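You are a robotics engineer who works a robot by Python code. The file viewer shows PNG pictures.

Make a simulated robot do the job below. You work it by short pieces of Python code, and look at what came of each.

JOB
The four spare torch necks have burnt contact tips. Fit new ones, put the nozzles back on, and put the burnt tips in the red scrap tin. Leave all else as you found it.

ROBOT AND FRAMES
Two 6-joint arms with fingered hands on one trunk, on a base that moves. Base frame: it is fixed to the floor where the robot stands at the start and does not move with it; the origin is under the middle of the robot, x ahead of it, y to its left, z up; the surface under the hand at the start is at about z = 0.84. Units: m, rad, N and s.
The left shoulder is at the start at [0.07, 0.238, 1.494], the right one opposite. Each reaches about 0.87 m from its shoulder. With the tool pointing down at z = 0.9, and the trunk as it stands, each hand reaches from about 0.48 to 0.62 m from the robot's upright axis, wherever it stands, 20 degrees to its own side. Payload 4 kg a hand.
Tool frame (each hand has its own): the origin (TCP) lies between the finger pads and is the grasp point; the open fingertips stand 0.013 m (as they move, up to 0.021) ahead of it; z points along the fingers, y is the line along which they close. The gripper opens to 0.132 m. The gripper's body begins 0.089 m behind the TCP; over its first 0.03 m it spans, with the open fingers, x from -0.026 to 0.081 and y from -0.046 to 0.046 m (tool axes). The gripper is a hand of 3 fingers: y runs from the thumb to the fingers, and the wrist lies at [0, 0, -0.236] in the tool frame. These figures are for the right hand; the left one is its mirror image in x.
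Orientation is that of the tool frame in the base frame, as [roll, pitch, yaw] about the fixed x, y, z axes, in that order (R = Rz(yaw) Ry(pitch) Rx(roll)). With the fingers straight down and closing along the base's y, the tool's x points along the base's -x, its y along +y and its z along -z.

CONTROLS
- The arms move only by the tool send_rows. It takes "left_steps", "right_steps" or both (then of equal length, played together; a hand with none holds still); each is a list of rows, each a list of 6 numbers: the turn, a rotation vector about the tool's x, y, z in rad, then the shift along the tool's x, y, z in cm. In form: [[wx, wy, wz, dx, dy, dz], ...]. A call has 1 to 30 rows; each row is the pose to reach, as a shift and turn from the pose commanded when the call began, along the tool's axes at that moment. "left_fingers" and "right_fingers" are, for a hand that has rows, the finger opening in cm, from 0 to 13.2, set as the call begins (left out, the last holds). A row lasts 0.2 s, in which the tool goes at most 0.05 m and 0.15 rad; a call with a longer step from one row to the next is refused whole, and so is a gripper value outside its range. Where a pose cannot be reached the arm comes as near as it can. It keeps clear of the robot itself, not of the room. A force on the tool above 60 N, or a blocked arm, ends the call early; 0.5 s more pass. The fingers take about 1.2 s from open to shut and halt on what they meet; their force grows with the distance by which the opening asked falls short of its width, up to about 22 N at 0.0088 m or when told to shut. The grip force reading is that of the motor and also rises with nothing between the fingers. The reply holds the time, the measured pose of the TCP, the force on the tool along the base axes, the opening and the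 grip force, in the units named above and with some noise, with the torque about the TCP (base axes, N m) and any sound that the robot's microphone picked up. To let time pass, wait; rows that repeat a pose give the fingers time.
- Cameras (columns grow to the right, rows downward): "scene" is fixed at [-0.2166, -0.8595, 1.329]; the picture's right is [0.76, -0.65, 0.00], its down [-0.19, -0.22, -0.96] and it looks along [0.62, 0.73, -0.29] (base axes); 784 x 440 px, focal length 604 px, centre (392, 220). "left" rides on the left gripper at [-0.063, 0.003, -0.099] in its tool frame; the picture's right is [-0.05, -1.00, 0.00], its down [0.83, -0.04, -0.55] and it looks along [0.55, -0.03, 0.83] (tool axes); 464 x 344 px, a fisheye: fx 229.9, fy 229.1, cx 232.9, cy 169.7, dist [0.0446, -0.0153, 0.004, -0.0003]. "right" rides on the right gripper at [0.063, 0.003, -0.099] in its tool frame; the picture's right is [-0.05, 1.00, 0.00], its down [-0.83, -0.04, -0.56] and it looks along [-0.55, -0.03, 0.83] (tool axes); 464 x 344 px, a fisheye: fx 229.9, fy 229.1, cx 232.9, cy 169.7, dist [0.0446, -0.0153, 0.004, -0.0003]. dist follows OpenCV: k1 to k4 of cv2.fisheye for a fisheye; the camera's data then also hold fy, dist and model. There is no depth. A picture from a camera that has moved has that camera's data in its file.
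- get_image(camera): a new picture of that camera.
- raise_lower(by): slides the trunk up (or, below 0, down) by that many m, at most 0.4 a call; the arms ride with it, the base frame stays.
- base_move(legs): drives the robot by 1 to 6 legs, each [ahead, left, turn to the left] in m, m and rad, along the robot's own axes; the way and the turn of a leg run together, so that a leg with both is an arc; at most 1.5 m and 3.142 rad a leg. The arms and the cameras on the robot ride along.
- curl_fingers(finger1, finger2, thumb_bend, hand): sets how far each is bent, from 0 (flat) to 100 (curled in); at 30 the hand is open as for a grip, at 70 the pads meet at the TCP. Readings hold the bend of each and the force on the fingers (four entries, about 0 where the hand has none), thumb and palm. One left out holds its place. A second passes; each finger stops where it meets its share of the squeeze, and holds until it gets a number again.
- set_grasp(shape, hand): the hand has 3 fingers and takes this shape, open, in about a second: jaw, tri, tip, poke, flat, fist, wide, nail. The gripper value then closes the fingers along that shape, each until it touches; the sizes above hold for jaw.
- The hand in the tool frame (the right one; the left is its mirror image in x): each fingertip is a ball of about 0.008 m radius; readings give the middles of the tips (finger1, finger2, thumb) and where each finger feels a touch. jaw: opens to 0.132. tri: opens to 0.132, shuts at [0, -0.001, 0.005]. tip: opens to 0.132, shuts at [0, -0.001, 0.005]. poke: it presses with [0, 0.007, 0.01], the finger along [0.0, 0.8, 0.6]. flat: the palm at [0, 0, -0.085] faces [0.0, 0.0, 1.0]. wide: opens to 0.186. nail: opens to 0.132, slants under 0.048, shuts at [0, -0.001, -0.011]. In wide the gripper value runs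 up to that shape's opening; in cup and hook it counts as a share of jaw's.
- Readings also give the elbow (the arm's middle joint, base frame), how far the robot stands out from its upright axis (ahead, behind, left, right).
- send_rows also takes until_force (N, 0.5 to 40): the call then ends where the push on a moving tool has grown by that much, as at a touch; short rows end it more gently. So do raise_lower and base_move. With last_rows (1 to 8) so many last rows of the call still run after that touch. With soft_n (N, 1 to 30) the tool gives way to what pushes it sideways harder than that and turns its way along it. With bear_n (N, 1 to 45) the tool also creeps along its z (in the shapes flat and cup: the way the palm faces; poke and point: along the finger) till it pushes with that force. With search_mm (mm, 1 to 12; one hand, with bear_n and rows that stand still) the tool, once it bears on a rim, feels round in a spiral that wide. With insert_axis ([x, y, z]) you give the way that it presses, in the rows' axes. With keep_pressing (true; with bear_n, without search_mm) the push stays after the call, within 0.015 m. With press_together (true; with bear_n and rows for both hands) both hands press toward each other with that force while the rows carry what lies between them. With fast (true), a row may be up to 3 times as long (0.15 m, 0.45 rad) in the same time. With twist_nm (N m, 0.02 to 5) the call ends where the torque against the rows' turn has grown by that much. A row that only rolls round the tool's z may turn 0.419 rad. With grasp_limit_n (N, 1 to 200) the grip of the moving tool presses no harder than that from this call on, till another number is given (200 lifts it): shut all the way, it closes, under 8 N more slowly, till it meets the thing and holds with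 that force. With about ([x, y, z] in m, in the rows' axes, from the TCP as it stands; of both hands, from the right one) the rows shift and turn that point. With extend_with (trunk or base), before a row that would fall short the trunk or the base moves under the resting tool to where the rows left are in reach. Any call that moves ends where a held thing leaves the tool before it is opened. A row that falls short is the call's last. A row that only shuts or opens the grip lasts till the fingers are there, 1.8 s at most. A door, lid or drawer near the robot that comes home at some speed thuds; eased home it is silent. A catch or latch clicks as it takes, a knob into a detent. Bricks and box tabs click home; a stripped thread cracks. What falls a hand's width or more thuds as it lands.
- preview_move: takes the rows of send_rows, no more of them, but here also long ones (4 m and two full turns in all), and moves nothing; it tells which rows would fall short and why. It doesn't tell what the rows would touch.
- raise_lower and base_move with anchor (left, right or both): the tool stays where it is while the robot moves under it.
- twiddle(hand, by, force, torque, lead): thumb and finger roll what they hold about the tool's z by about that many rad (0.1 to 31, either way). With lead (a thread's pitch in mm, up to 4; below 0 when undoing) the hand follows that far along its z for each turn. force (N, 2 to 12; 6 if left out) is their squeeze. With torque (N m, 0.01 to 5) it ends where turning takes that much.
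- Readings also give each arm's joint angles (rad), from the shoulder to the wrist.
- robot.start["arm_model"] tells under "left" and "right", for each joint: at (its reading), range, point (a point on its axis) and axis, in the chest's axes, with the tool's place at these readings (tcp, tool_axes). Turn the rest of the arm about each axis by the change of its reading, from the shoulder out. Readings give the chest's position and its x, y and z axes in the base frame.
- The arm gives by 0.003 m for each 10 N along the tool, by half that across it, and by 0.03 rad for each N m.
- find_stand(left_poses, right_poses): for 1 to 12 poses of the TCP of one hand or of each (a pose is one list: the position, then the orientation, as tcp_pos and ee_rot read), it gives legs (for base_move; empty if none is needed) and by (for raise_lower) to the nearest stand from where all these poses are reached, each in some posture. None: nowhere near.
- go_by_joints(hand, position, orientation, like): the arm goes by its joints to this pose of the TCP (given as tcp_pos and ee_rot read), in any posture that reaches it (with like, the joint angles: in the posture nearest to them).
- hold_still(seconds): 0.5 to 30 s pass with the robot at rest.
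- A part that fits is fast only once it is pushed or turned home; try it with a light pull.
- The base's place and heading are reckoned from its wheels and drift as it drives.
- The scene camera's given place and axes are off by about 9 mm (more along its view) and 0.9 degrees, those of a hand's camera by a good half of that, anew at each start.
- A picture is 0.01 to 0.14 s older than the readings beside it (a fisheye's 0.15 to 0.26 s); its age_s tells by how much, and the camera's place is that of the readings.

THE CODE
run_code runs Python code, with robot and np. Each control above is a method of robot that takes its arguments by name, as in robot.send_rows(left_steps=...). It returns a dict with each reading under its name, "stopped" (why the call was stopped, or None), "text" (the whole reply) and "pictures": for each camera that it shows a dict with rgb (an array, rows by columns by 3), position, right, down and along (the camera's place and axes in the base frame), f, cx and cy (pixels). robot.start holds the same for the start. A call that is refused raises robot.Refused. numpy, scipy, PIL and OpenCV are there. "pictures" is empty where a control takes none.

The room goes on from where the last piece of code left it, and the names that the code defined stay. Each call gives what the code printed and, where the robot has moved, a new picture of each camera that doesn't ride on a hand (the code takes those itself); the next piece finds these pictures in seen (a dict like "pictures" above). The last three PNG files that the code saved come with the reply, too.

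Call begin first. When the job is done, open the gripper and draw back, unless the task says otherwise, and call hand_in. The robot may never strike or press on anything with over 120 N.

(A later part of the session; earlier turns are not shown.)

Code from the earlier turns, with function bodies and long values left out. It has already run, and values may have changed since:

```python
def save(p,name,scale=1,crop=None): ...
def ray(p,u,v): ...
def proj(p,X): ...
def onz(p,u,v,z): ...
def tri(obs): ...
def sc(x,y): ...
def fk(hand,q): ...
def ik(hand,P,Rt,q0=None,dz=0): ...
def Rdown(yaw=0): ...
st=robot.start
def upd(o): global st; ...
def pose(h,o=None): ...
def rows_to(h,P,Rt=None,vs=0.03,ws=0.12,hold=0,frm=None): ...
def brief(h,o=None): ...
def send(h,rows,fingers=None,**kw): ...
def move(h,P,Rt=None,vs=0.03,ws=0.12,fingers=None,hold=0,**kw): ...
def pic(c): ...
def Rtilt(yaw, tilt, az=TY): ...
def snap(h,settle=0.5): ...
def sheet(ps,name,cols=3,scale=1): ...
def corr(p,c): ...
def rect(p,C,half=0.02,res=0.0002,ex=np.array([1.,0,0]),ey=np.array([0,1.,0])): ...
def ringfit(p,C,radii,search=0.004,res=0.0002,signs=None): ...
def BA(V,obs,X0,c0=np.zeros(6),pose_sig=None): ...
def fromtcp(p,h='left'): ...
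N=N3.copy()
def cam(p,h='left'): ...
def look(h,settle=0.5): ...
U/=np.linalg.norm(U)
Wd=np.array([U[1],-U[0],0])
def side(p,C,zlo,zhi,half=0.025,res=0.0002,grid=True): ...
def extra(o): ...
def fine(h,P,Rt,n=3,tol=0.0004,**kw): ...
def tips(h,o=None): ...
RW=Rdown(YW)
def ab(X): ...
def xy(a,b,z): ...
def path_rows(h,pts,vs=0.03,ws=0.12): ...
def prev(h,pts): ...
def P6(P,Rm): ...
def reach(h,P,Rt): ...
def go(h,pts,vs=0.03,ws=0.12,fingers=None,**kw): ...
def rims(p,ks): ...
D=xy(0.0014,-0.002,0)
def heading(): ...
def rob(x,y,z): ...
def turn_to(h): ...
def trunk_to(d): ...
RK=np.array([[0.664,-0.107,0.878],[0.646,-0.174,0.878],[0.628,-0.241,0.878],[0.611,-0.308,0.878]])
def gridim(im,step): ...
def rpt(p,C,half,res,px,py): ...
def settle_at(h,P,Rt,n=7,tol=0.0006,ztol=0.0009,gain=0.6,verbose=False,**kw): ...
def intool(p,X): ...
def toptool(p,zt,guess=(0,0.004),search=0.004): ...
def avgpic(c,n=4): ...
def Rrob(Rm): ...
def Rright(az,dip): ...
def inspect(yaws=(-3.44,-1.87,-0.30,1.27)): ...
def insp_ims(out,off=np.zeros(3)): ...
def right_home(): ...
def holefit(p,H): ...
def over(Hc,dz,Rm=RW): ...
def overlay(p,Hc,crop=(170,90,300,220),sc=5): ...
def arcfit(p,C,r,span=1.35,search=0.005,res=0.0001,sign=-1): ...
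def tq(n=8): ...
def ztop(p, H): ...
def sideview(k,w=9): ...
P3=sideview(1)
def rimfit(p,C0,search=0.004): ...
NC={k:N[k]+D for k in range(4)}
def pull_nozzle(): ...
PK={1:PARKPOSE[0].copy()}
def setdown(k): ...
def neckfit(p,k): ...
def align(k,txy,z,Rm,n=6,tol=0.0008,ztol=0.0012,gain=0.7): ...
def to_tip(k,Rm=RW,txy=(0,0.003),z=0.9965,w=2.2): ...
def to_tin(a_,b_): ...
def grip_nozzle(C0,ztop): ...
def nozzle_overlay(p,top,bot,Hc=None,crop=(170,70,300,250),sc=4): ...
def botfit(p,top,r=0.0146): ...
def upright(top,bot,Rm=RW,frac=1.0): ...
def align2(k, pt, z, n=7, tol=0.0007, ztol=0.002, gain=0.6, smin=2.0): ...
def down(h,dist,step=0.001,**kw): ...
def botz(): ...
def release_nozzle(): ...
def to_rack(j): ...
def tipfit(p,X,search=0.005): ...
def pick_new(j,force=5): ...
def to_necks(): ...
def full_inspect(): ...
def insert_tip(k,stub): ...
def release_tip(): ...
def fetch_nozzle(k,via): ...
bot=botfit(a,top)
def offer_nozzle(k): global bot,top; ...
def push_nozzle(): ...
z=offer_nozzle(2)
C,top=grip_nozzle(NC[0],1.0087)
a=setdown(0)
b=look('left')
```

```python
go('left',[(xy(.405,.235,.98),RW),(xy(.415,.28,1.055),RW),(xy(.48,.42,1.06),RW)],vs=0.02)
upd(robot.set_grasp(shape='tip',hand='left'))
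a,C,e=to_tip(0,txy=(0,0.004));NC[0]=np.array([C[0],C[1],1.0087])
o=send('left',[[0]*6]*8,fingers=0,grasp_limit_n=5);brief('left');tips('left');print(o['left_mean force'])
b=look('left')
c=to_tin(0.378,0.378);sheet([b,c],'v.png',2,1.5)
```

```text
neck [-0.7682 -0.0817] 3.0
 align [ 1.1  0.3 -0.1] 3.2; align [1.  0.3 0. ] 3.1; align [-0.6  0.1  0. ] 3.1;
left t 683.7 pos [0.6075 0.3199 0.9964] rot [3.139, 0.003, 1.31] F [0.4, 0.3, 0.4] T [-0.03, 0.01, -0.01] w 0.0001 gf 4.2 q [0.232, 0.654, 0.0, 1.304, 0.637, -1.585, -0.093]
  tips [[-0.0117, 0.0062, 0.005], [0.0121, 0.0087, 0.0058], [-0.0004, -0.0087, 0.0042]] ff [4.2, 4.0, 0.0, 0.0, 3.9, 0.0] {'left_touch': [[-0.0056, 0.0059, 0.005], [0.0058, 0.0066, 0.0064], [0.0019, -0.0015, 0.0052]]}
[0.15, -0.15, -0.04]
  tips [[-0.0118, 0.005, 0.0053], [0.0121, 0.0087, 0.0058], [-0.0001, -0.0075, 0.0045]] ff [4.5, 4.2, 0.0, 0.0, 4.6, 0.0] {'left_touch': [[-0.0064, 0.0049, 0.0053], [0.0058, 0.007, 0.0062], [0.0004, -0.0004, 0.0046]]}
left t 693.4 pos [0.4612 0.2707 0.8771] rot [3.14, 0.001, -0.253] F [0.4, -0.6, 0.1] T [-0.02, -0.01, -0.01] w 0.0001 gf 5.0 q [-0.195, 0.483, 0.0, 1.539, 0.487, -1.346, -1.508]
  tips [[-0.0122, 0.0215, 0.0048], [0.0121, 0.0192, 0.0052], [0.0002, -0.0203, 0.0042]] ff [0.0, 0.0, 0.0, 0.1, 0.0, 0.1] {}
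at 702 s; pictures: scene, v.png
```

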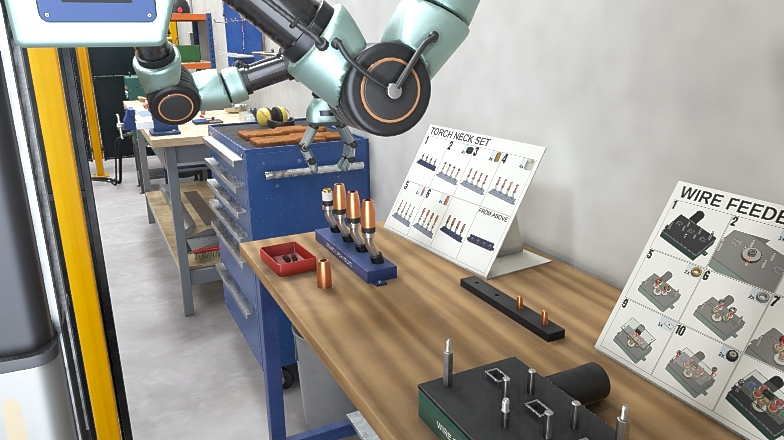

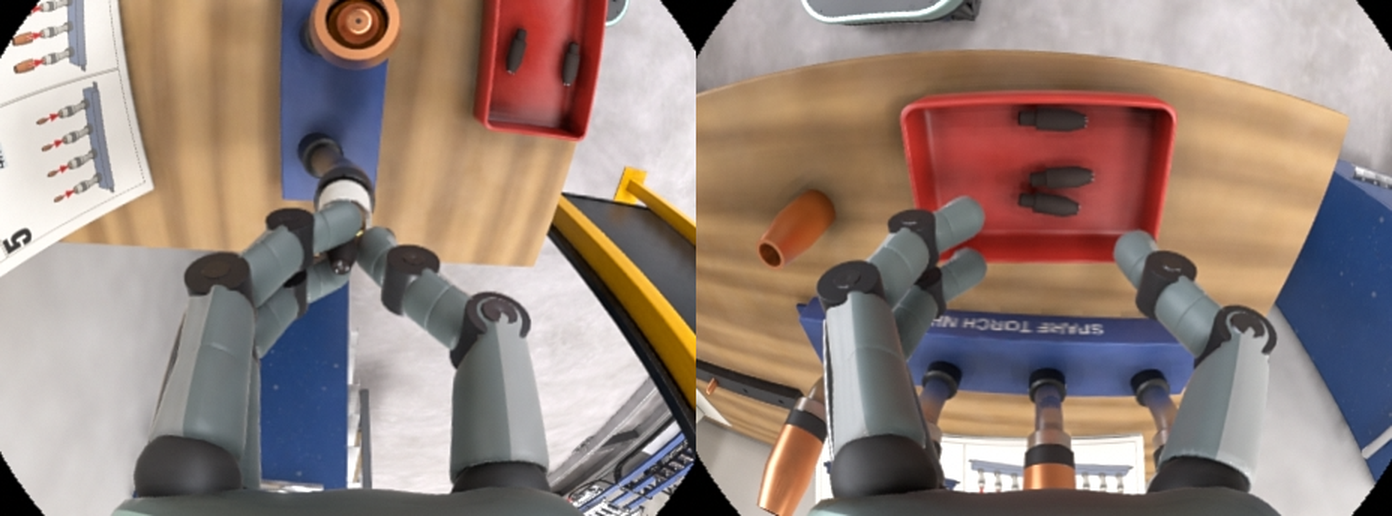

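```python
to_rack(2);pick_new(2)
```

```text
base [0.0009, -0.0068, -0.826]
trunk [-0.83, 0.11]
tip [ 0.8103 -1.6995] 0.63
 e [ 1.7 -0.6 -0.4] 0.66; e [1.4 0.2 0.5] 0.65; e [-0.1  0.4 -0.4] 0.64;
left t 717.5 pos [ 0.6179 -0.2522  0.873 ] rot [-3.141, 0.0, 1.315] F [1.3, 0.4, -0.4] T [0.01, -0.02, 0.0] w 0.002 gf 5.1 q [0.637, 0.086, 0.0, 0.92, 0.07, -1.557, 0.517]
  tips [[-0.0126, 0.0089, 0.0054], [0.0114, 0.0056, 0.0054], [-0.0003, -0.0097, 0.0043]] ff [3.3, 2.3, 0.1, 0.1, 3.5, 0.0] {'left_touch': [[-0.0054, 0.0056, 0.0048], [0.0045, 0.004, 0.0053], [-0.0003, -0.003, 0.0033]]}
[0.26, -0.22, 0.21]
[-0.1029  4.6293 -7.1157] (array([ 0.    ,  0.0026, -0.0071]), np.float64(0.7405704463140851))
  tips [[-0.0131, 0.0078, 0.0048], [0.0125, 0.0052, 0.0048], [-0.0003, -0.0095, 0.0027]] ff [3.0, 2.2, 0.0, 0.0, 3.9, 0.0] {'left_touch': [[-0.0061, 0.0048, 0.0048], [0.0048, 0.0039, 0.0044], [0.0007, -0.0029, 0.0026]]}
(array([ 0.0001,  0.0029, -0.0071]), np.float64(0.7211532481901566))
at 723 s; pictures: scene, v.png
```

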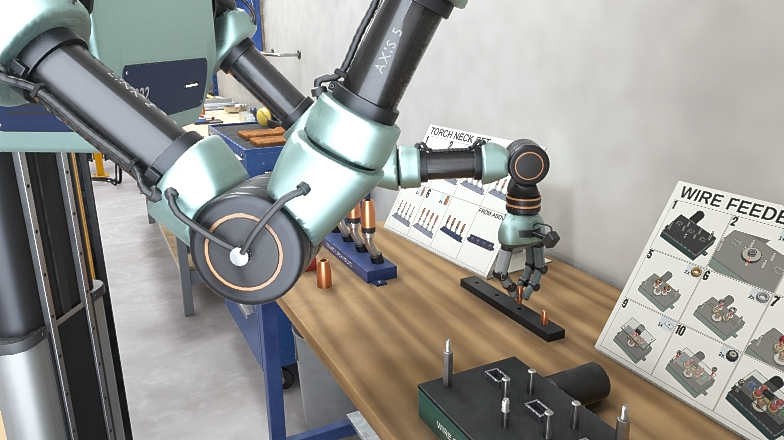

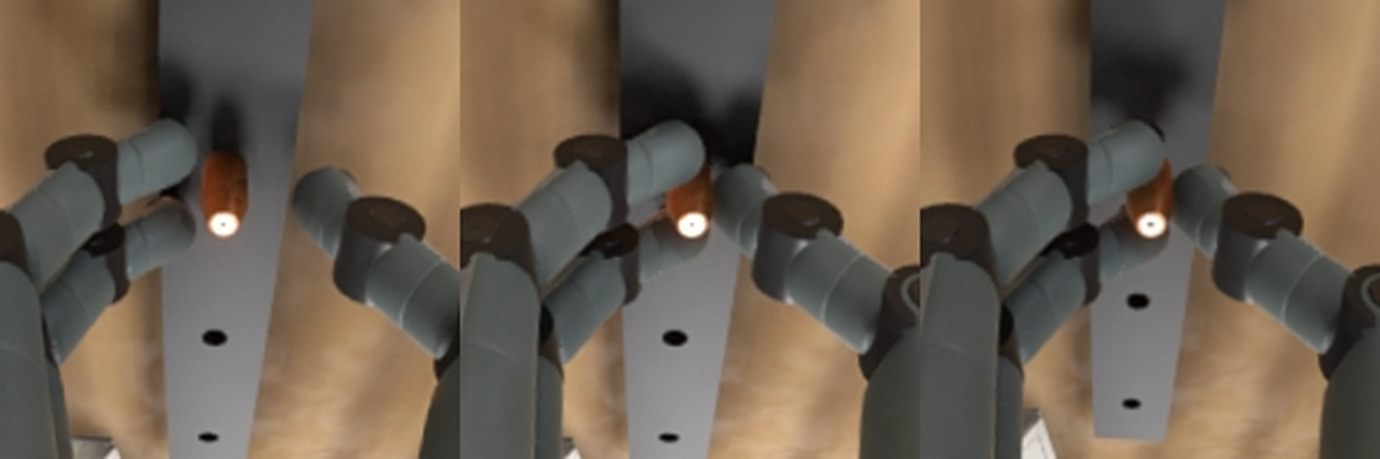

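```python
to_necks();out=full_inspect()
```

```text
trunk [-0.94, 0.0]
base [0.0013, -0.002, -0.333]
  tips [[-0.0131, 0.0078, 0.0048], [0.0122, 0.0047, 0.0052], [-0.0003, -0.0095, 0.0027]] ff [3.2, 2.5, 0.0, 0.0, 3.6, 0.1] {'left_touch': [[-0.0059, 0.0049, 0.0054], [0.0061, 0.0045, 0.0048], [-0.0001, -0.0031, 0.0037]]}
  tips [[-0.0131, 0.0078, 0.0048], [0.0122, 0.0047, 0.0052], [-0.0003, -0.0095, 0.0027]] ff [3.4, 2.5, 0.0, 0.0, 3.5, 0.0] {'left_touch': [[-0.0065, 0.0055, 0.0048], [0.0046, 0.0044, 0.0053], [0.0006, -0.0024, 0.0032]]}
at 760 s; pictures: scene, v.png
```

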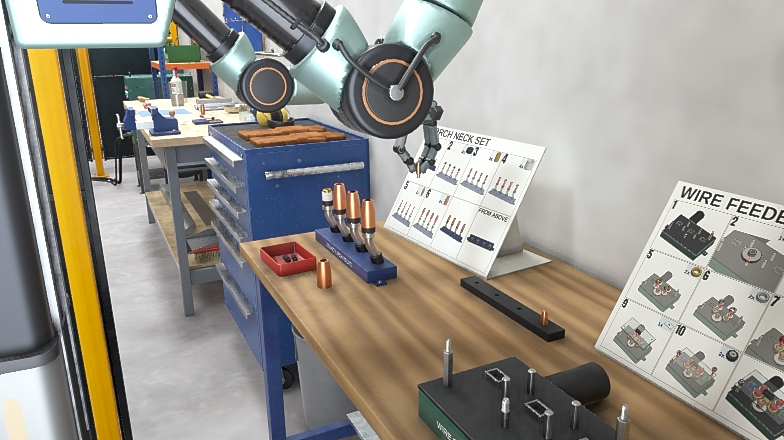

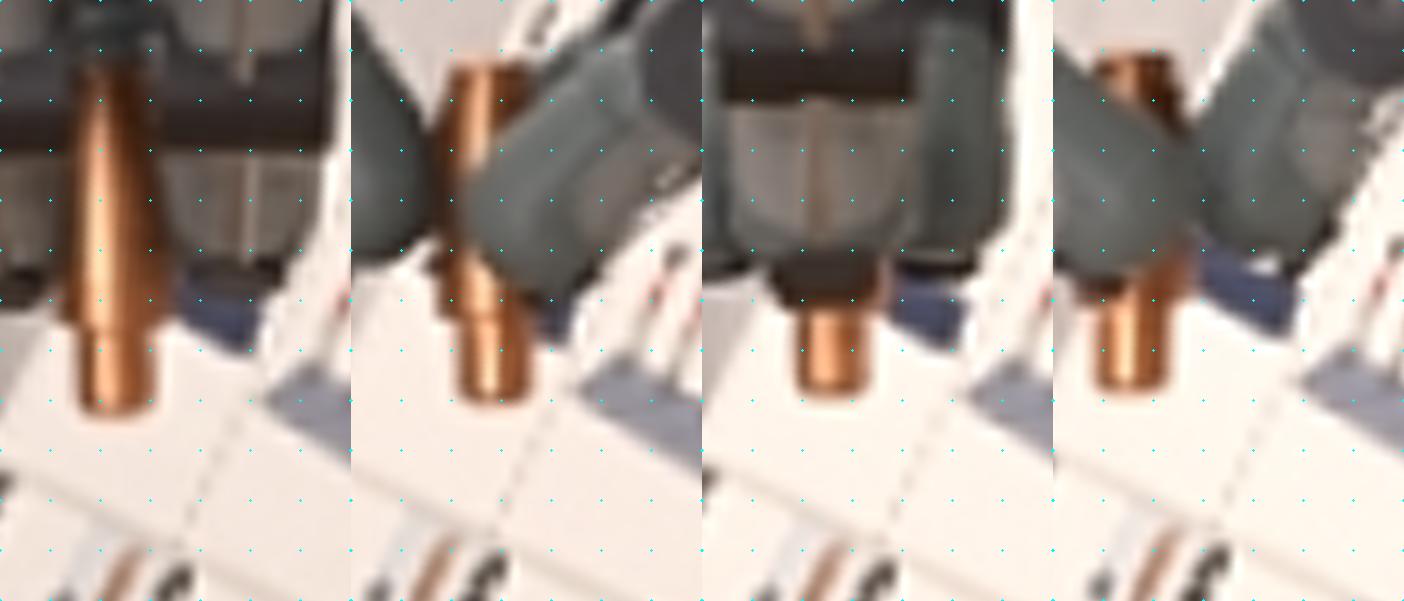

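```python
zb=insert_tip(0,np.array([-0.0007,0.0034,0.0245]))
if zb<0.9735:
    release_tip();P5=sideview(0)
    sheet([side(P3,N[1]+D,0.93,1.015,half=0.02,res=0.00012),side(P5,NC[0],0.93,1.015,half=0.02,res=0.00012)],'l.png',2)
```

```text
neck [ 0.9176 -1.8066] 3.0 hole-arc [-0.4553 -0.4304]
 e [ 1.3 -0.3 -3.1] 3.1; e [ 0.2 -0.7  0.3] 3.2; e [-0.8 -0.4 -0.4] 3.1; e [-0.1 -0.2 -0.6] 3.2;
STOPPED: stopped in row 24 (left hand): the force on the tool changed by as much as was asked; the commanded pose now lies on the row's line, as far along as the tool got
  >> stopped in row 24 (left hand): the force on the tool changed by as much as was asked; the commanded pose now lies on the row's line, as far along as the tool got
stub end z 0.9712
left t 775.1 pos [0.6082 0.3182 0.9957] rot [3.134, 0.001, 1.305] F [-0.5, 0.5, -0.3] T [0.03, 0.02, -0.01] w 0.002 gf 4.8 q [0.225, 0.656, 0.0, 1.311, 0.639, -1.578, -0.089]
  tips [[-0.0131, 0.0078, 0.0048], [0.0117, 0.0055, 0.0044], [-0.0002, -0.0085, 0.0038]] ff [3.7, 3.1, 0.1, 0.0, 3.6, 0.1] {'left_touch': [[-0.0057, 0.0053, 0.0044], [0.0042, 0.0036, 0.0046], [0.0007, -0.0016, 0.0026]]}
  tips [[-0.0122, 0.019, 0.0053], [0.0117, 0.0193, 0.005], [0.0003, -0.0205, 0.0044]] ff [0.0, 0.0, 0.0, 0.1, 0.0, 0.0] {}
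at 785 s; pictures: scene, v.png, s.png, l.png
```

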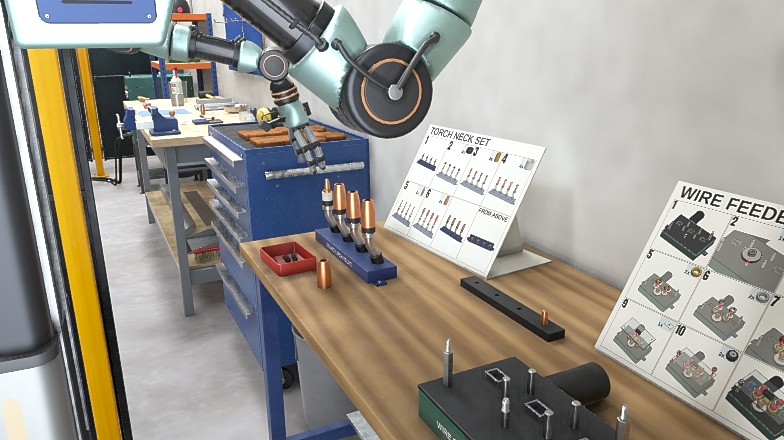

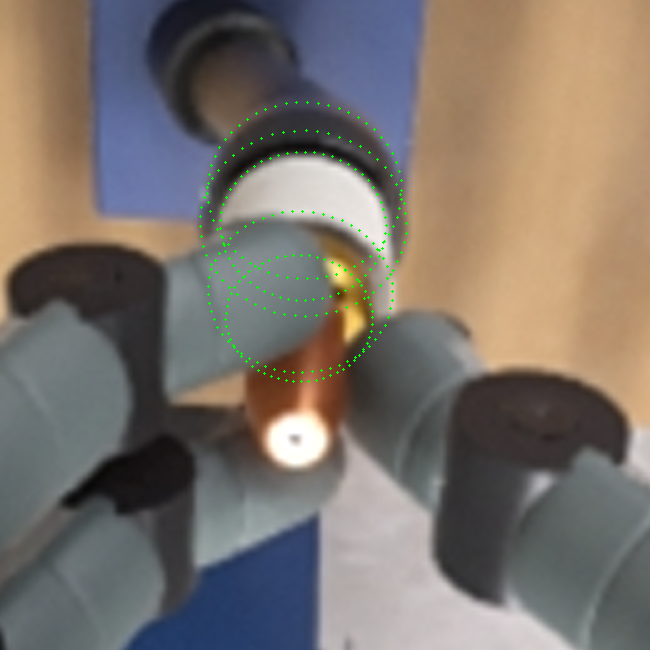

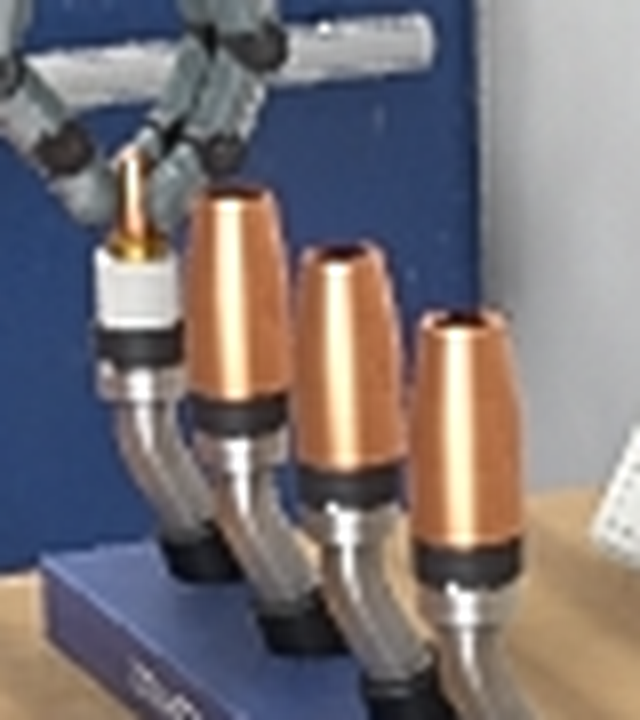

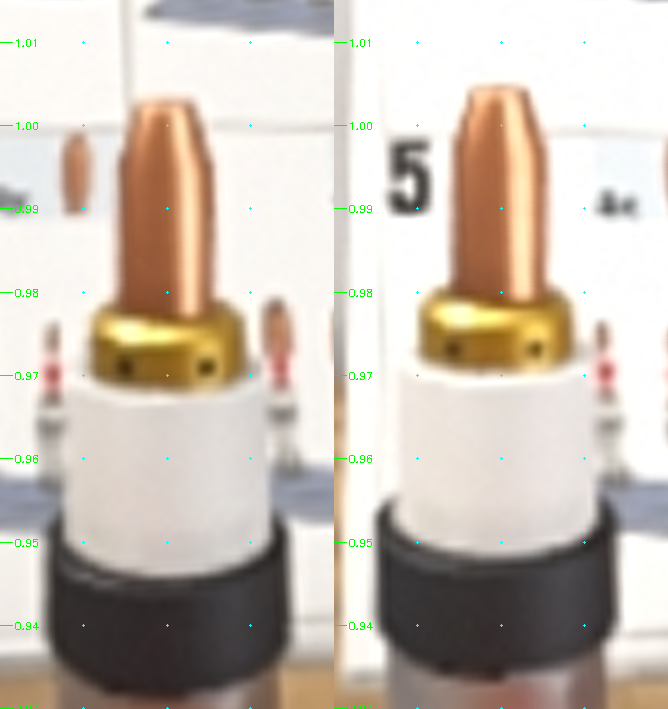

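```python
go('left',[(xy(.47,.38,1.06),RW)])
C,top=fetch_nozzle(0,xy(.425,.28,1.055))
go('left',[(pose('left')[0]+[0,0,0.06],RW),(xy(.405,.235,.98),RW),(xy(.42,.28,1.06),RW),(xy(.45,.40,1.06),RW)],vs=0.02)
z=offer_nozzle(0)
if z<0.962: print(push_nozzle())
```

```text
1.04 [1.3739 0.6727] 1.37
1.0 [2.6    1.5133] 1.55
0.96 [1.2772 0.6472] 1.61
rim [ 0.2954 -0.3358] 1.73
 e [0.4 1.  0.1]; e [ 0.6 -0.2 -0.2];
left t 808.3 pos [0.4455 0.1074 0.8574] rot [3.136, 0.0, 1.318] F [0.1, 0.4, 1.2] T [0.0, -0.05, 0.0] w 0.0224 gf 15.0 q [-0.082, 0.028, 0.0, 1.506, 0.028, -1.415, 0.079]
  tips [[-0.0121, 0.0174, 0.0054], [0.0118, 0.0195, 0.0052], [0.0001, -0.0201, 0.0034]] ff [6.9, 8.0, 0.1, 0.0, 13.5, 0.1] {'left_touch': [[-0.0078, 0.0142, 0.0048], [0.0076, 0.015, 0.0049], [0.001, -0.0127, 0.0038]]}
[-0.09, 0.1, 0.04]
rim in tool [  0.6226   0.8427 -37.7959] -> [  1.8724   2.4827 -37.8867]
neck [0.4349 1.2682] 3.1 top [  2.7936   2.4466 -37.8884] bot [ 2.179   0.5231 20.8135]
 e [-0.4 -0.1  0.3] 3.1;
 e [-0.5  0.5 -1.9] 3.1; e [-0.6 -0.3  1.1] 3.1;
STOPPED: stopped in row 22 (left hand): the force on the tool changed by as much as was asked; the commanded pose now lies on the row's line, as far along as the tool got
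  >> stopped in row 22 (left hand): the force on the tool changed by as much as was asked; the commanded pose now lies on the row's line, as far along as the tool got
left t 826.0 pos [0.6113 0.3157 0.9793] rot [3.114, -0.009, 1.312] F [1.5, 2.1, -1.0] T [0.04, -0.03, -0.04] w 0.0219 gf 21.1 q [0.216, 0.63, 0.0, 1.285, 0.606, -1.522, -0.093]
bottom z 0.9585
  >> heard: snap
left t 831.9 pos [0.6107 0.3172 0.9674] rot [3.121, -0.011, 1.312] F [-1.5, 4.4, 15.3] T [0.05, -0.02, 0.01] w 0.0221 gf 21.9 q [0.243, 0.604, 0.0, 1.223, 0.578, -1.501, -0.12]
bottom z 0.9466
[-1.5, 4.4, 14.61] True
True
at 832 s; pictures: scene, v.png, s.png
```

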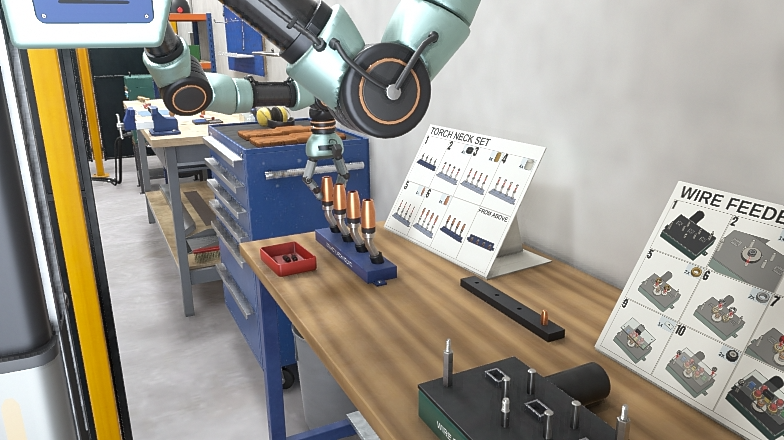

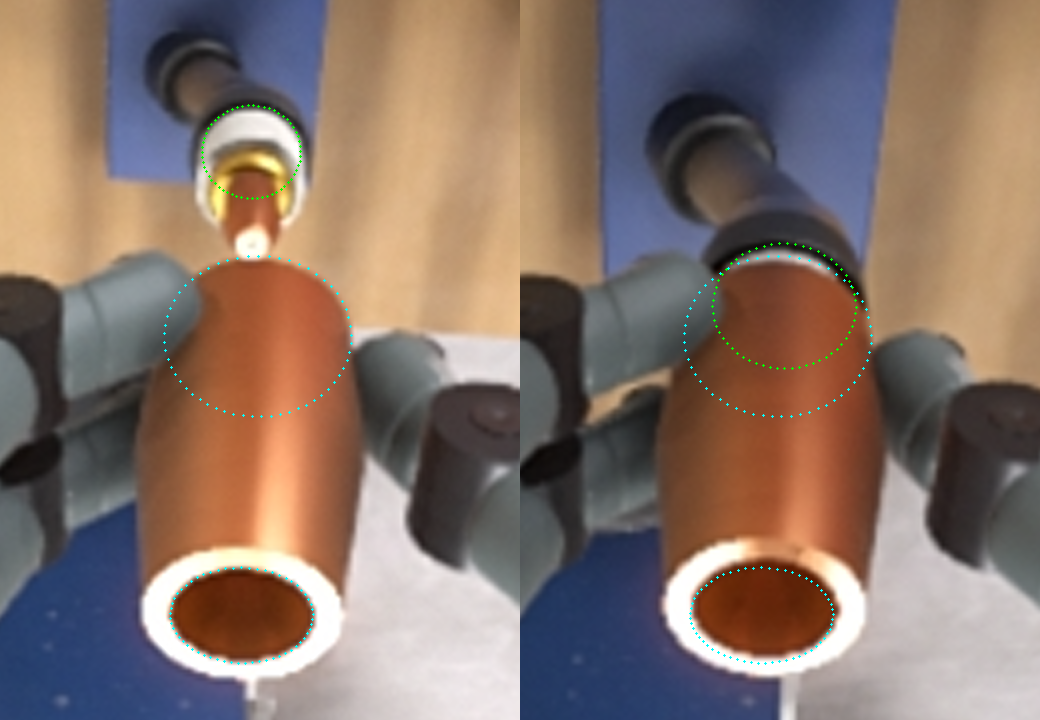

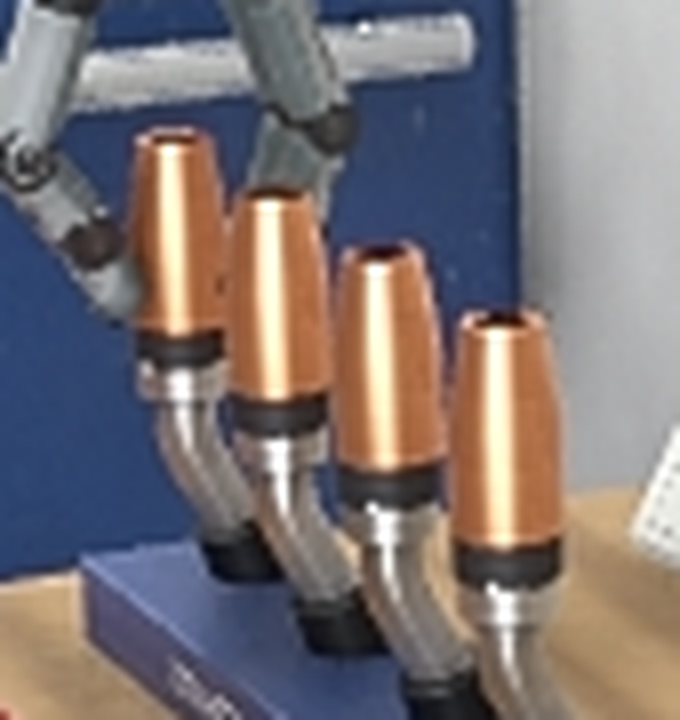

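```python
release_nozzle()
go('left',[(np.array([*NC[3][:2],1.06]),RW)])
C,top=grip_nozzle(NC[3],1.0087);NC[3]=C.copy()
pull_nozzle()
go('left',[(xy(.45,.25,1.056),RW),(xy(.415,.27,1.055),RW),(xy(.405,.235,.98),RW),(xy(.405,.22,.92),RW),(xy(.405,.22,.875),RW)],vs=0.025)
a=setdown(3);b=look('left');sheet([a,b],'v.png',2,1.5)
```

```text
F [1.2, 2.9, 9.5]
  tips [[-0.0121, 0.0333, 0.0052], [0.0113, 0.0329, 0.0051], [-0.0002, -0.0347, 0.0035]] ff [0.0, 0.0, 0.1, 0.0, 0.0, 0.0] {}
rim [-0.8192 -0.423 ] 1.85
 e [-0.8  0.2 -1.9]; e [ 0.7  0.5 -0. ];
left t 849.6 pos [0.5473 0.084  0.9709] rot [-3.141, 0.002, 1.314] F [-2.3, -0.7, 0.9] T [0.05, 0.04, 0.02] w 0.021 gf 21.6 q [0.216, 0.061, 0.0, 1.517, 0.063, -1.73, 0.072]
  tips [[-0.0116, 0.0163, 0.0045], [0.0119, 0.0202, 0.0053], [0.0002, -0.0191, 0.005]] ff [8.3, 11.2, 0.0, 0.0, 20.2, 0.0] {'left_touch': [[-0.0079, 0.0132, 0.0049], [0.0101, 0.0147, 0.0052], [0.0006, -0.0123, 0.0033]]}
[-0.61, -0.72, 0.0]
rim in tool [  0.688    1.4575 -37.6023] -> [  1.2131   3.0778 -37.8043]
  >> heard: pop
left t 853.3 pos [0.5481 0.0853 0.9871] rot [3.14, -0.005, 1.314] F [-0.7, -0.4, 0.2] T [-0.01, 0.01, 0.0] w 0.0202 gf 21.7 q [0.223, 0.061, 0.0, 1.557, 0.054, -1.775, 0.073]
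left t 857.1 pos [0.5478 0.0847 1.0546] rot [3.138, -0.005, 1.314] F [-0.2, 0.5, -0.9] T [0.03, -0.03, -0.02] w 0.0202 gf 21.5 q [0.265, 0.068, 0.0, 1.721, 0.065, -1.981, 0.084]
  tips [[-0.0116, 0.016, 0.0047], [0.0119, 0.0202, 0.0053], [0.0004, -0.0171, 0.0041]] ff [8.7, 13.1, 0.0, 0.0, 20.5, 0.1] {'left_touch': [[-0.0089, 0.0131, 0.0053], [0.0093, 0.015, 0.0048], [0.0004, -0.0132, 0.0042]]}
STOPPED: stopped in row 19 (left hand): the force on the tool changed by as much as was asked; the commanded pose now lies on the row's line, as far along as the tool got
  >> stopped in row 19 (left hand): the force on the tool changed by as much as was asked; the commanded pose now lies on the row's line, as far along as the tool got
left t 864.8 pos [0.4475 0.1101 0.8583] rot [-3.138, 0.001, 1.316] F [-0.1, 0.0, 0.0] T [-0.02, 0.01, -0.05] w 0.0202 gf 21.8 q [-0.077, 0.037, 0.0, 1.503, 0.038, -1.424, 0.073]
  tips [[-0.0124, 0.0329, 0.0037], [0.0115, 0.0329, 0.0036], [0.0003, -0.0333, 0.0031]] ff [0.0, 0.0, 0.0, 0.0, 0.1, 0.0] {}
at 869 s; pictures: scene, v.png
```

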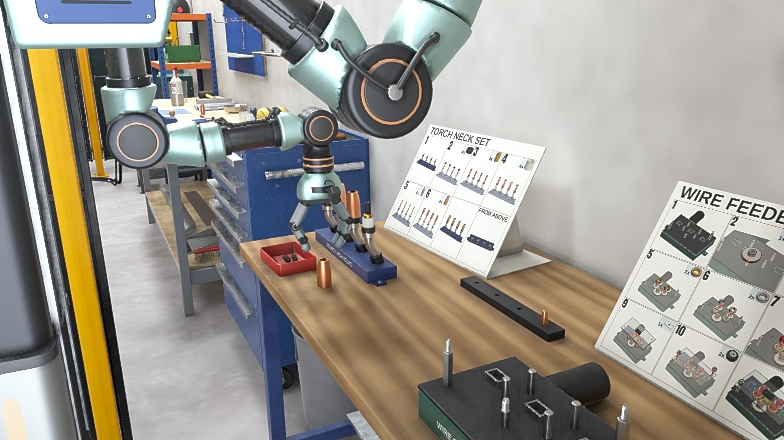

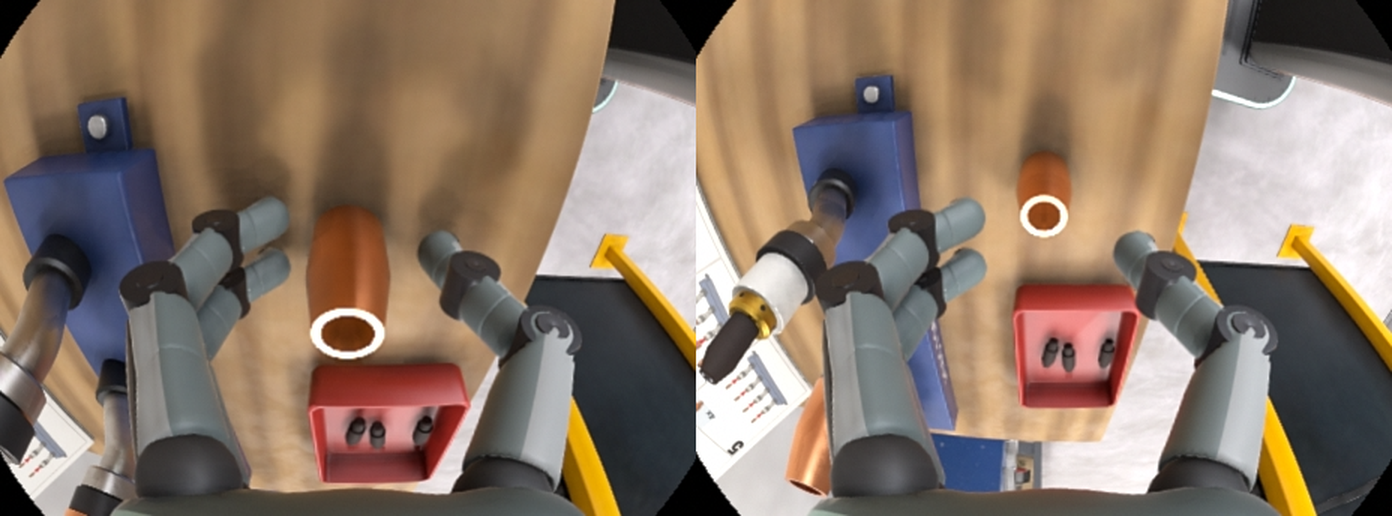

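```python
go('left',[(xy(.405,.235,.98),RW),(xy(.415,.28,1.055),RW),(xy(.48,.25,1.06),RW)],vs=0.02)
upd(robot.set_grasp(shape='tip',hand='left'))
a,C,e=to_tip(3,txy=(0,0.0038));NC[3]=np.array([C[0],C[1],1.0087])
o=send('left',[[0]*6]*8,fingers=0,grasp_limit_n=5);brief('left');tips('left');print(o['left_mean force'])
o=send('left',[[0,0,0,0,0,-0.15*(i+1)] for i in range(14)],until_force=4)
if o['stopped']: raise RuntimeError('caught')
p,Rm=pose('left');go('left',[(np.array([p[0],p[1],1.06]),Rm),(rob(0.58,0.26,1.07),Rm)],vs=0.015);tips('left')
out=full_inspect()
```

```text
neck [1.1357 0.1124] 3.0
 align [-1.2 -0.6  0.4] 3.2; align [-0.8 -0.5  0.4] 3.1; align [-0.3 -0.2  0.2] 3.2;
left t 882.1 pos [0.5463 0.0861 0.9966] rot [-3.138, -0.002, 1.311] F [-0.6, -0.4, 0.5] T [-0.03, 0.01, -0.03] w 0.0 gf 4.8 q [0.223, 0.068, 0.0, 1.592, 0.068, -1.813, 0.075]
  tips [[-0.0124, 0.0076, 0.0058], [0.012, 0.0061, 0.005], [0.0003, -0.0087, 0.0041]] ff [3.8, 3.3, 0.0, 0.0, 4.7, 0.0] {'left_touch': [[-0.0057, 0.0062, 0.0063], [0.0069, 0.0039, 0.005], [0.0, -0.0024, 0.004]]}
[0.07, -0.14, 0.02]
  tips [[-0.0124, 0.0076, 0.0058], [0.012, 0.0061, 0.005], [0.0003, -0.0087, 0.0041]] ff [3.7, 3.4, 0.0, 0.0, 4.5, 0.0] {'left_touch': [[-0.0053, 0.0071, 0.0062], [0.0062, 0.0038, 0.0048], [-0.0006, -0.0025, 0.0041]]}
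  tips [[-0.0124, 0.0076, 0.0058], [0.012, 0.0046, 0.0051], [0.0003, -0.0087, 0.0041]] ff [3.9, 3.7, 0.0, 0.0, 4.2, 0.0] {'left_touch': [[-0.0061, 0.0057, 0.0045], [0.0064, 0.0044, 0.0049], [0.0005, -0.0022, 0.0041]]}
at 918 s; pictures: scene, v.png
```

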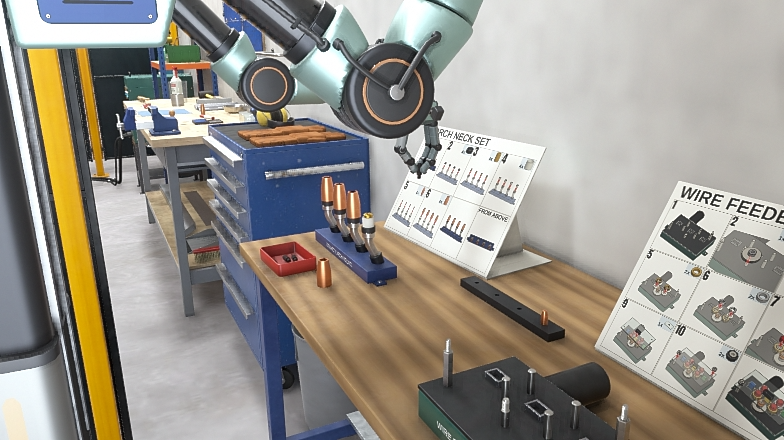

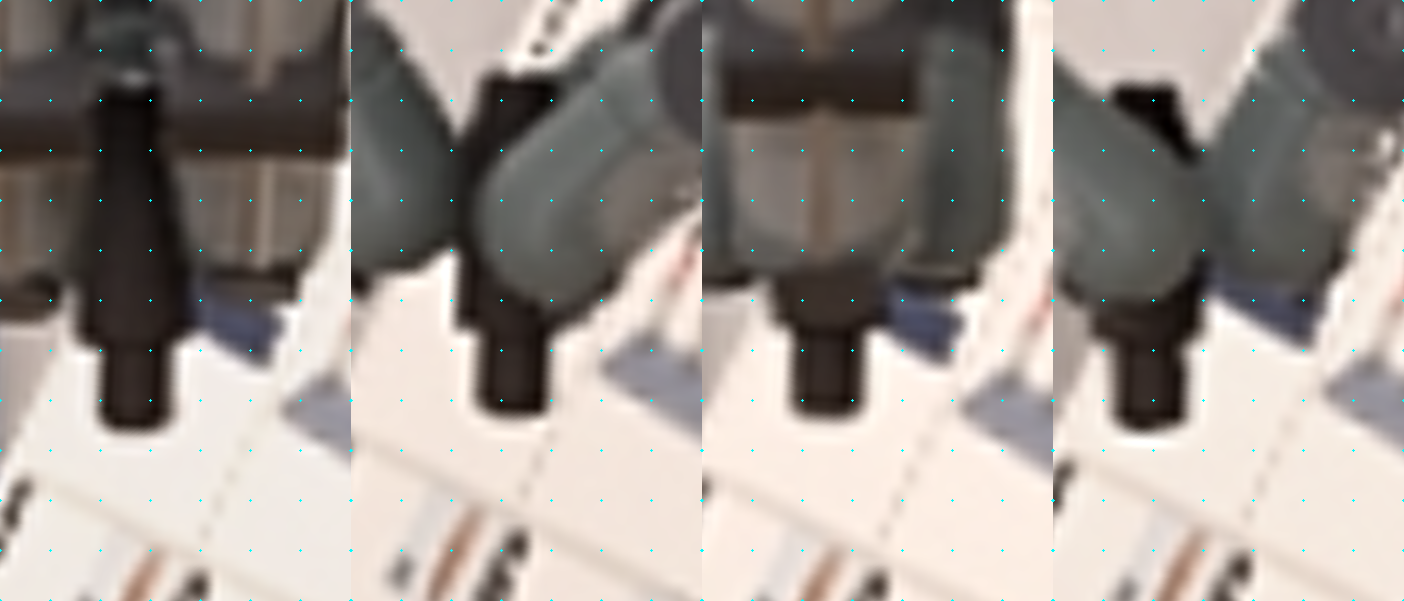

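```python
stub=np.array([0,0.0034,0.025])
to_rack(2)
HR={j:np.array([*RK[j][:2],0.855]) for j in range(3)}
def rhole(p,X,search=0.006): return ringfit(p,X,[0.0046],search=search,res=0.0001,signs=[1])
ps=[]
for off in [0.04*U+[0,0,0.07],[0,0,0.07],[0,0,0.058]]:
    go('left',[(HR[2]+off-0.0034*Wd,RW)],vs=0.015);a=look('left');r2=rhole(a,HR[2]);r1=rhole(a,HR[1]);ps.append((a,r2[0],r1[0]))
    print(ab(r2[0]-HR[2])*1000,round(r2[1],2),ab(r1[0]-HR[1])*1000,round(r1[1],2),ab(r1[0]-r2[0])*1000)
sheet([gridim(rect(p,C,0.012,0.0001),40) for p,C,_ in ps]+[gridim(rect(p,C,0.012,0.0001),40) for p,_,C in ps],'v.png',3);save(a,'l.png',2)
```

```text
base [0.0004, 0.0004, -0.823]
trunk [-0.83, 0.11]
[0.9402 2.3165] 0.53 [-2.8153  1.0672] 0.19 [-2.8903 68.7984]
[0.7522 1.8532] 0.5 [-3.4975 -7.1279] 0.14 [-3.3845 61.0666]
[-0.9554  1.6613] 0.43 [-1.2134 -0.8889] 0.31 [ 0.6072 67.4975]
at 927 s; pictures: scene, v.png, l.png
```

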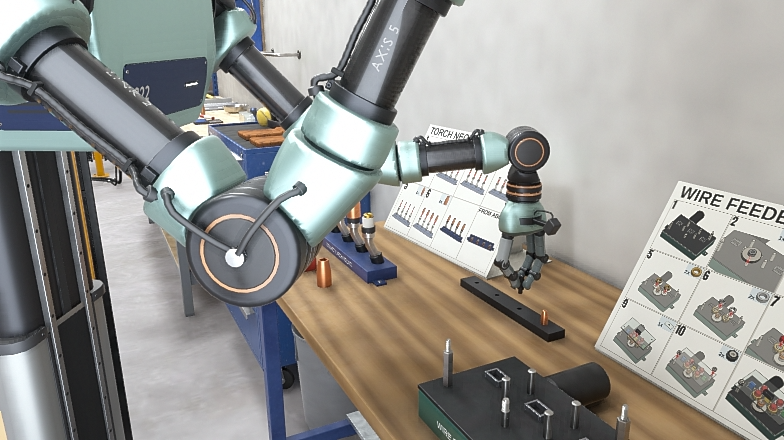

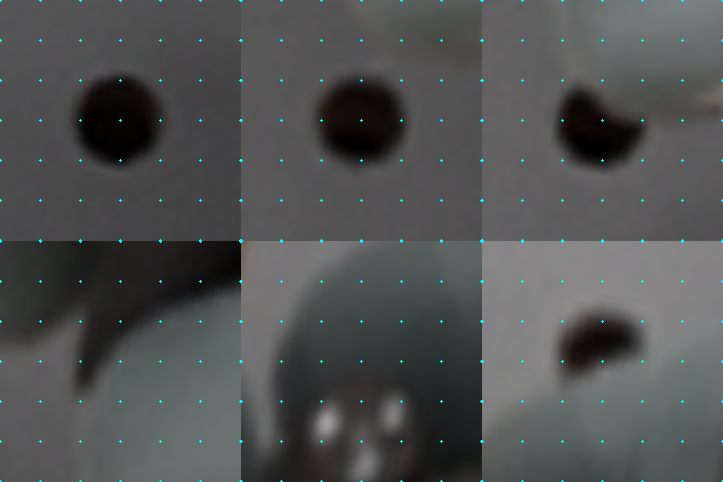

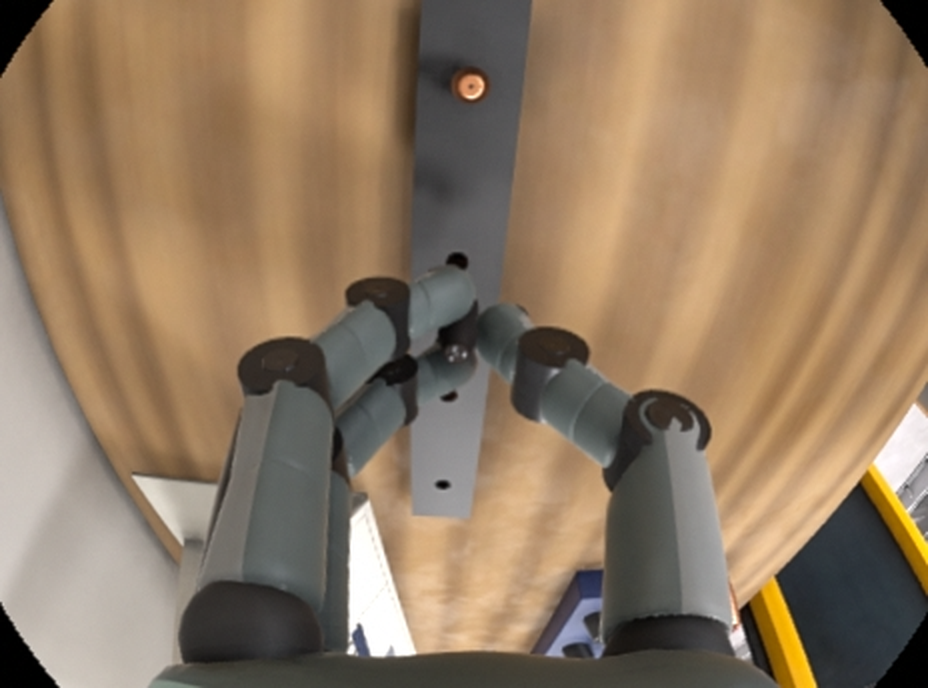

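```python
def ref3(p,X,search=0.006): return ringfit(p,X,[0.0037,0.006],search=search,res=0.0001,signs=[-1,-1])
T3=RK[2]+(RK[2]-RK[1])/np.linalg.norm(RK[2]-RK[1])*0.0687;T3=onz(ps[2][0],470/2,87/2,0.8802)
vs_=[]
for p,C2,_ in ps[1:]:
    C3,s=ref3(p,T3);vs_.append(C2-C3);print(ab(C2-C3)*1000,round(s,2))
V32=np.mean(vs_,0);V32[2]=0;Hh=C3+V32
move('left',np.array([*Hh[:2],0.860])-RW@stub,RW,vs=0.006,until_force=2)
for i in range(9):
    a=look('left');C3,s=ref3(a,C3,0.004);Hh=C3+V32;X=a['tcp']+a['Rt']@stub;e=np.array([Hh[0]-X[0],Hh[1]-X[1],0.859-X[2]])
    print(np.round(e*1000,1),round(s,2),proj(a,C3),ab(rhole(a,HR[1])[0]-C3)*1000)
    if (np.linalg.norm(e[:2])<0.0006 and abs(e[2])<0.0018) or i==8: break
    send('left',[[0,0,0,*map(float,a['Rt'].T@e*100*0.6)]]*2)
o=down('left',0.017,0.0006,until_force=1.8);p,Rm=pose('left');zb=(p+Rm@stub)[2];print('stub end z',round(zb,4));brief('left');tips('left')
RK[3]=C3;b=look('left');save(b,'v.png',2);save(pic('scene'),'s.png',8,(480,250,570,340))
```

```text
[ 0.7257 68.0065] 0.84
[ 0.8399 68.5537] 0.87
[-0.5 -0.2 -1.1] 0.91 [239.2769  39.5092] [  1.48   136.3184]
STOPPED: stopped in row 21 (left hand): the force on the tool changed by as much as was asked; the commanded pose now lies on the row's line, as far along as the tool got
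  >> stopped in row 21 (left hand): the force on the tool changed by as much as was asked; the commanded pose now lies on the row's line, as far along as the tool got
stub end z 0.849
left t 933.7 pos [ 0.6196 -0.251   0.874 ] rot [3.141, 0.0, 1.308] F [0.1, -0.3, 2.3] T [-0.01, 0.03, 0.01] w 0.0 gf 5.1 q [0.644, 0.084, 0.0, 0.906, 0.068, -1.548, 0.508]
  tips [[-0.0124, 0.007, 0.0048], [0.012, 0.0046, 0.0051], [0.0003, -0.0087, 0.0041]] ff [4.0, 4.3, 0.0, 0.0, 4.4, 0.1] {'left_touch': [[-0.0058, 0.0056, 0.0045], [0.0065, 0.0039, 0.0052], [0.0002, -0.0024, 0.0046]]}
at 934 s; pictures: scene, v.png, s.png
```

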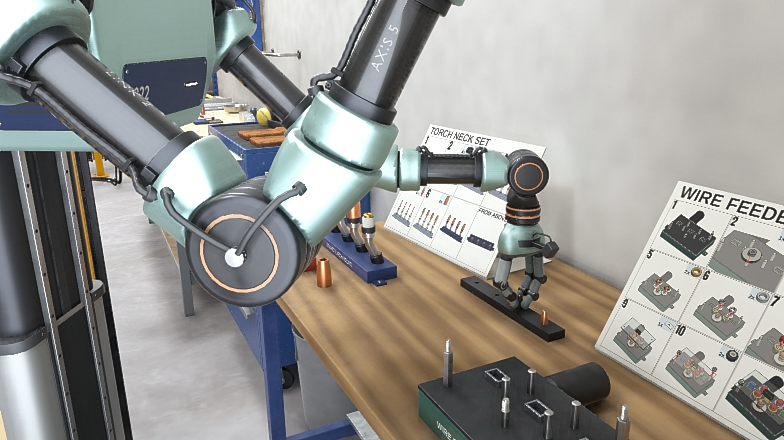

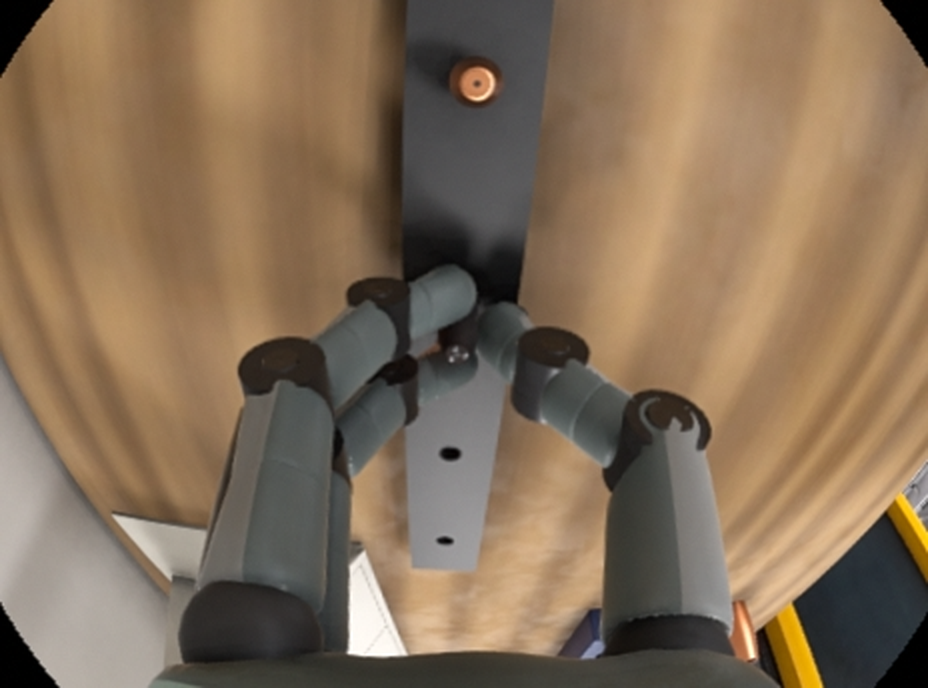

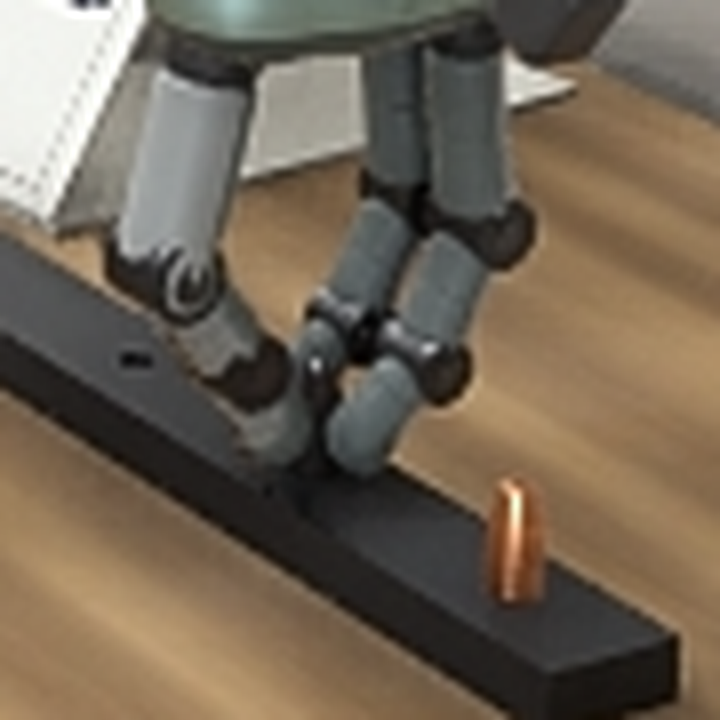

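```python
BT=np.array([*Hh[:2],0.8802])
release_tip();a0=look('left');print('rack shift',ab(ref3(a0,RK[3],0.006)[0]-RK[3])*1000)
p,Rm=pose('left');go('left',[(p+[0,0,0.05],RW)],vs=0.012);a1=look('left');save(a1,'l.png',2)
print([reach('left',[*RK[3][:2],z],RW)[0] for z in (0.92,0.87)])
pick_new(3)
```

```text
tips [[-0.012, 0.0185, 0.0048], [0.0116, 0.0201, 0.0052], [-0.0005, -0.0192, 0.0038]] ff [0.0, 0.1, 0.1, 0.0, 0.0, 0.0] {}
rack shift [0.7884 0.9319]
[True, True]
tip [0.5084 1.0132] 0.63
 e [ 0.1  0.3 -2.3] 0.64; e [ 0.4  0.2 -1. ] 0.66;
left t 947.1 pos [ 0.6001 -0.3175  0.8727] rot [-3.138, 0.0, 1.309] F [-0.6, -0.6, 0.2] T [0.02, 0.0, -0.03] w 0.0001 gf 3.3 q [0.848, -0.023, 0.0, 0.548, -0.014, -1.395, 0.579]
  tips [[-0.0117, 0.0114, 0.0048], [0.0116, 0.0094, 0.0048], [0.0004, -0.0068, 0.0044]] ff [2.4, 2.2, 0.1, 0.0, 3.3, 0.0] {'left_touch': [[-0.0061, 0.0082, 0.0048], [0.0052, 0.0073, 0.0052], [-0.0001, 0.0001, 0.0057]]}
[-0.17, 0.13, 0.26]
[ 0.4227  4.4369 -7.716 ] (array([-0.0008,  0.0065, -0.0077]), np.float64(0.7558142371583428))
  tips [[-0.0117, 0.0114, 0.0048], [0.0116, 0.0094, 0.0048], [0.0004, -0.0068, 0.0044]] ff [2.4, 2.3, 0.1, 0.0, 3.2, 0.1] {'left_touch': [[-0.0057, 0.0084, 0.0046], [0.0047, 0.0064, 0.0051], [-0.0002, -0.0003, 0.005]]}
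(array([-0.0009,  0.0067, -0.0077]), np.float64(0.7377081506644925))
at 952 s; pictures: scene, l.png, v.png
```

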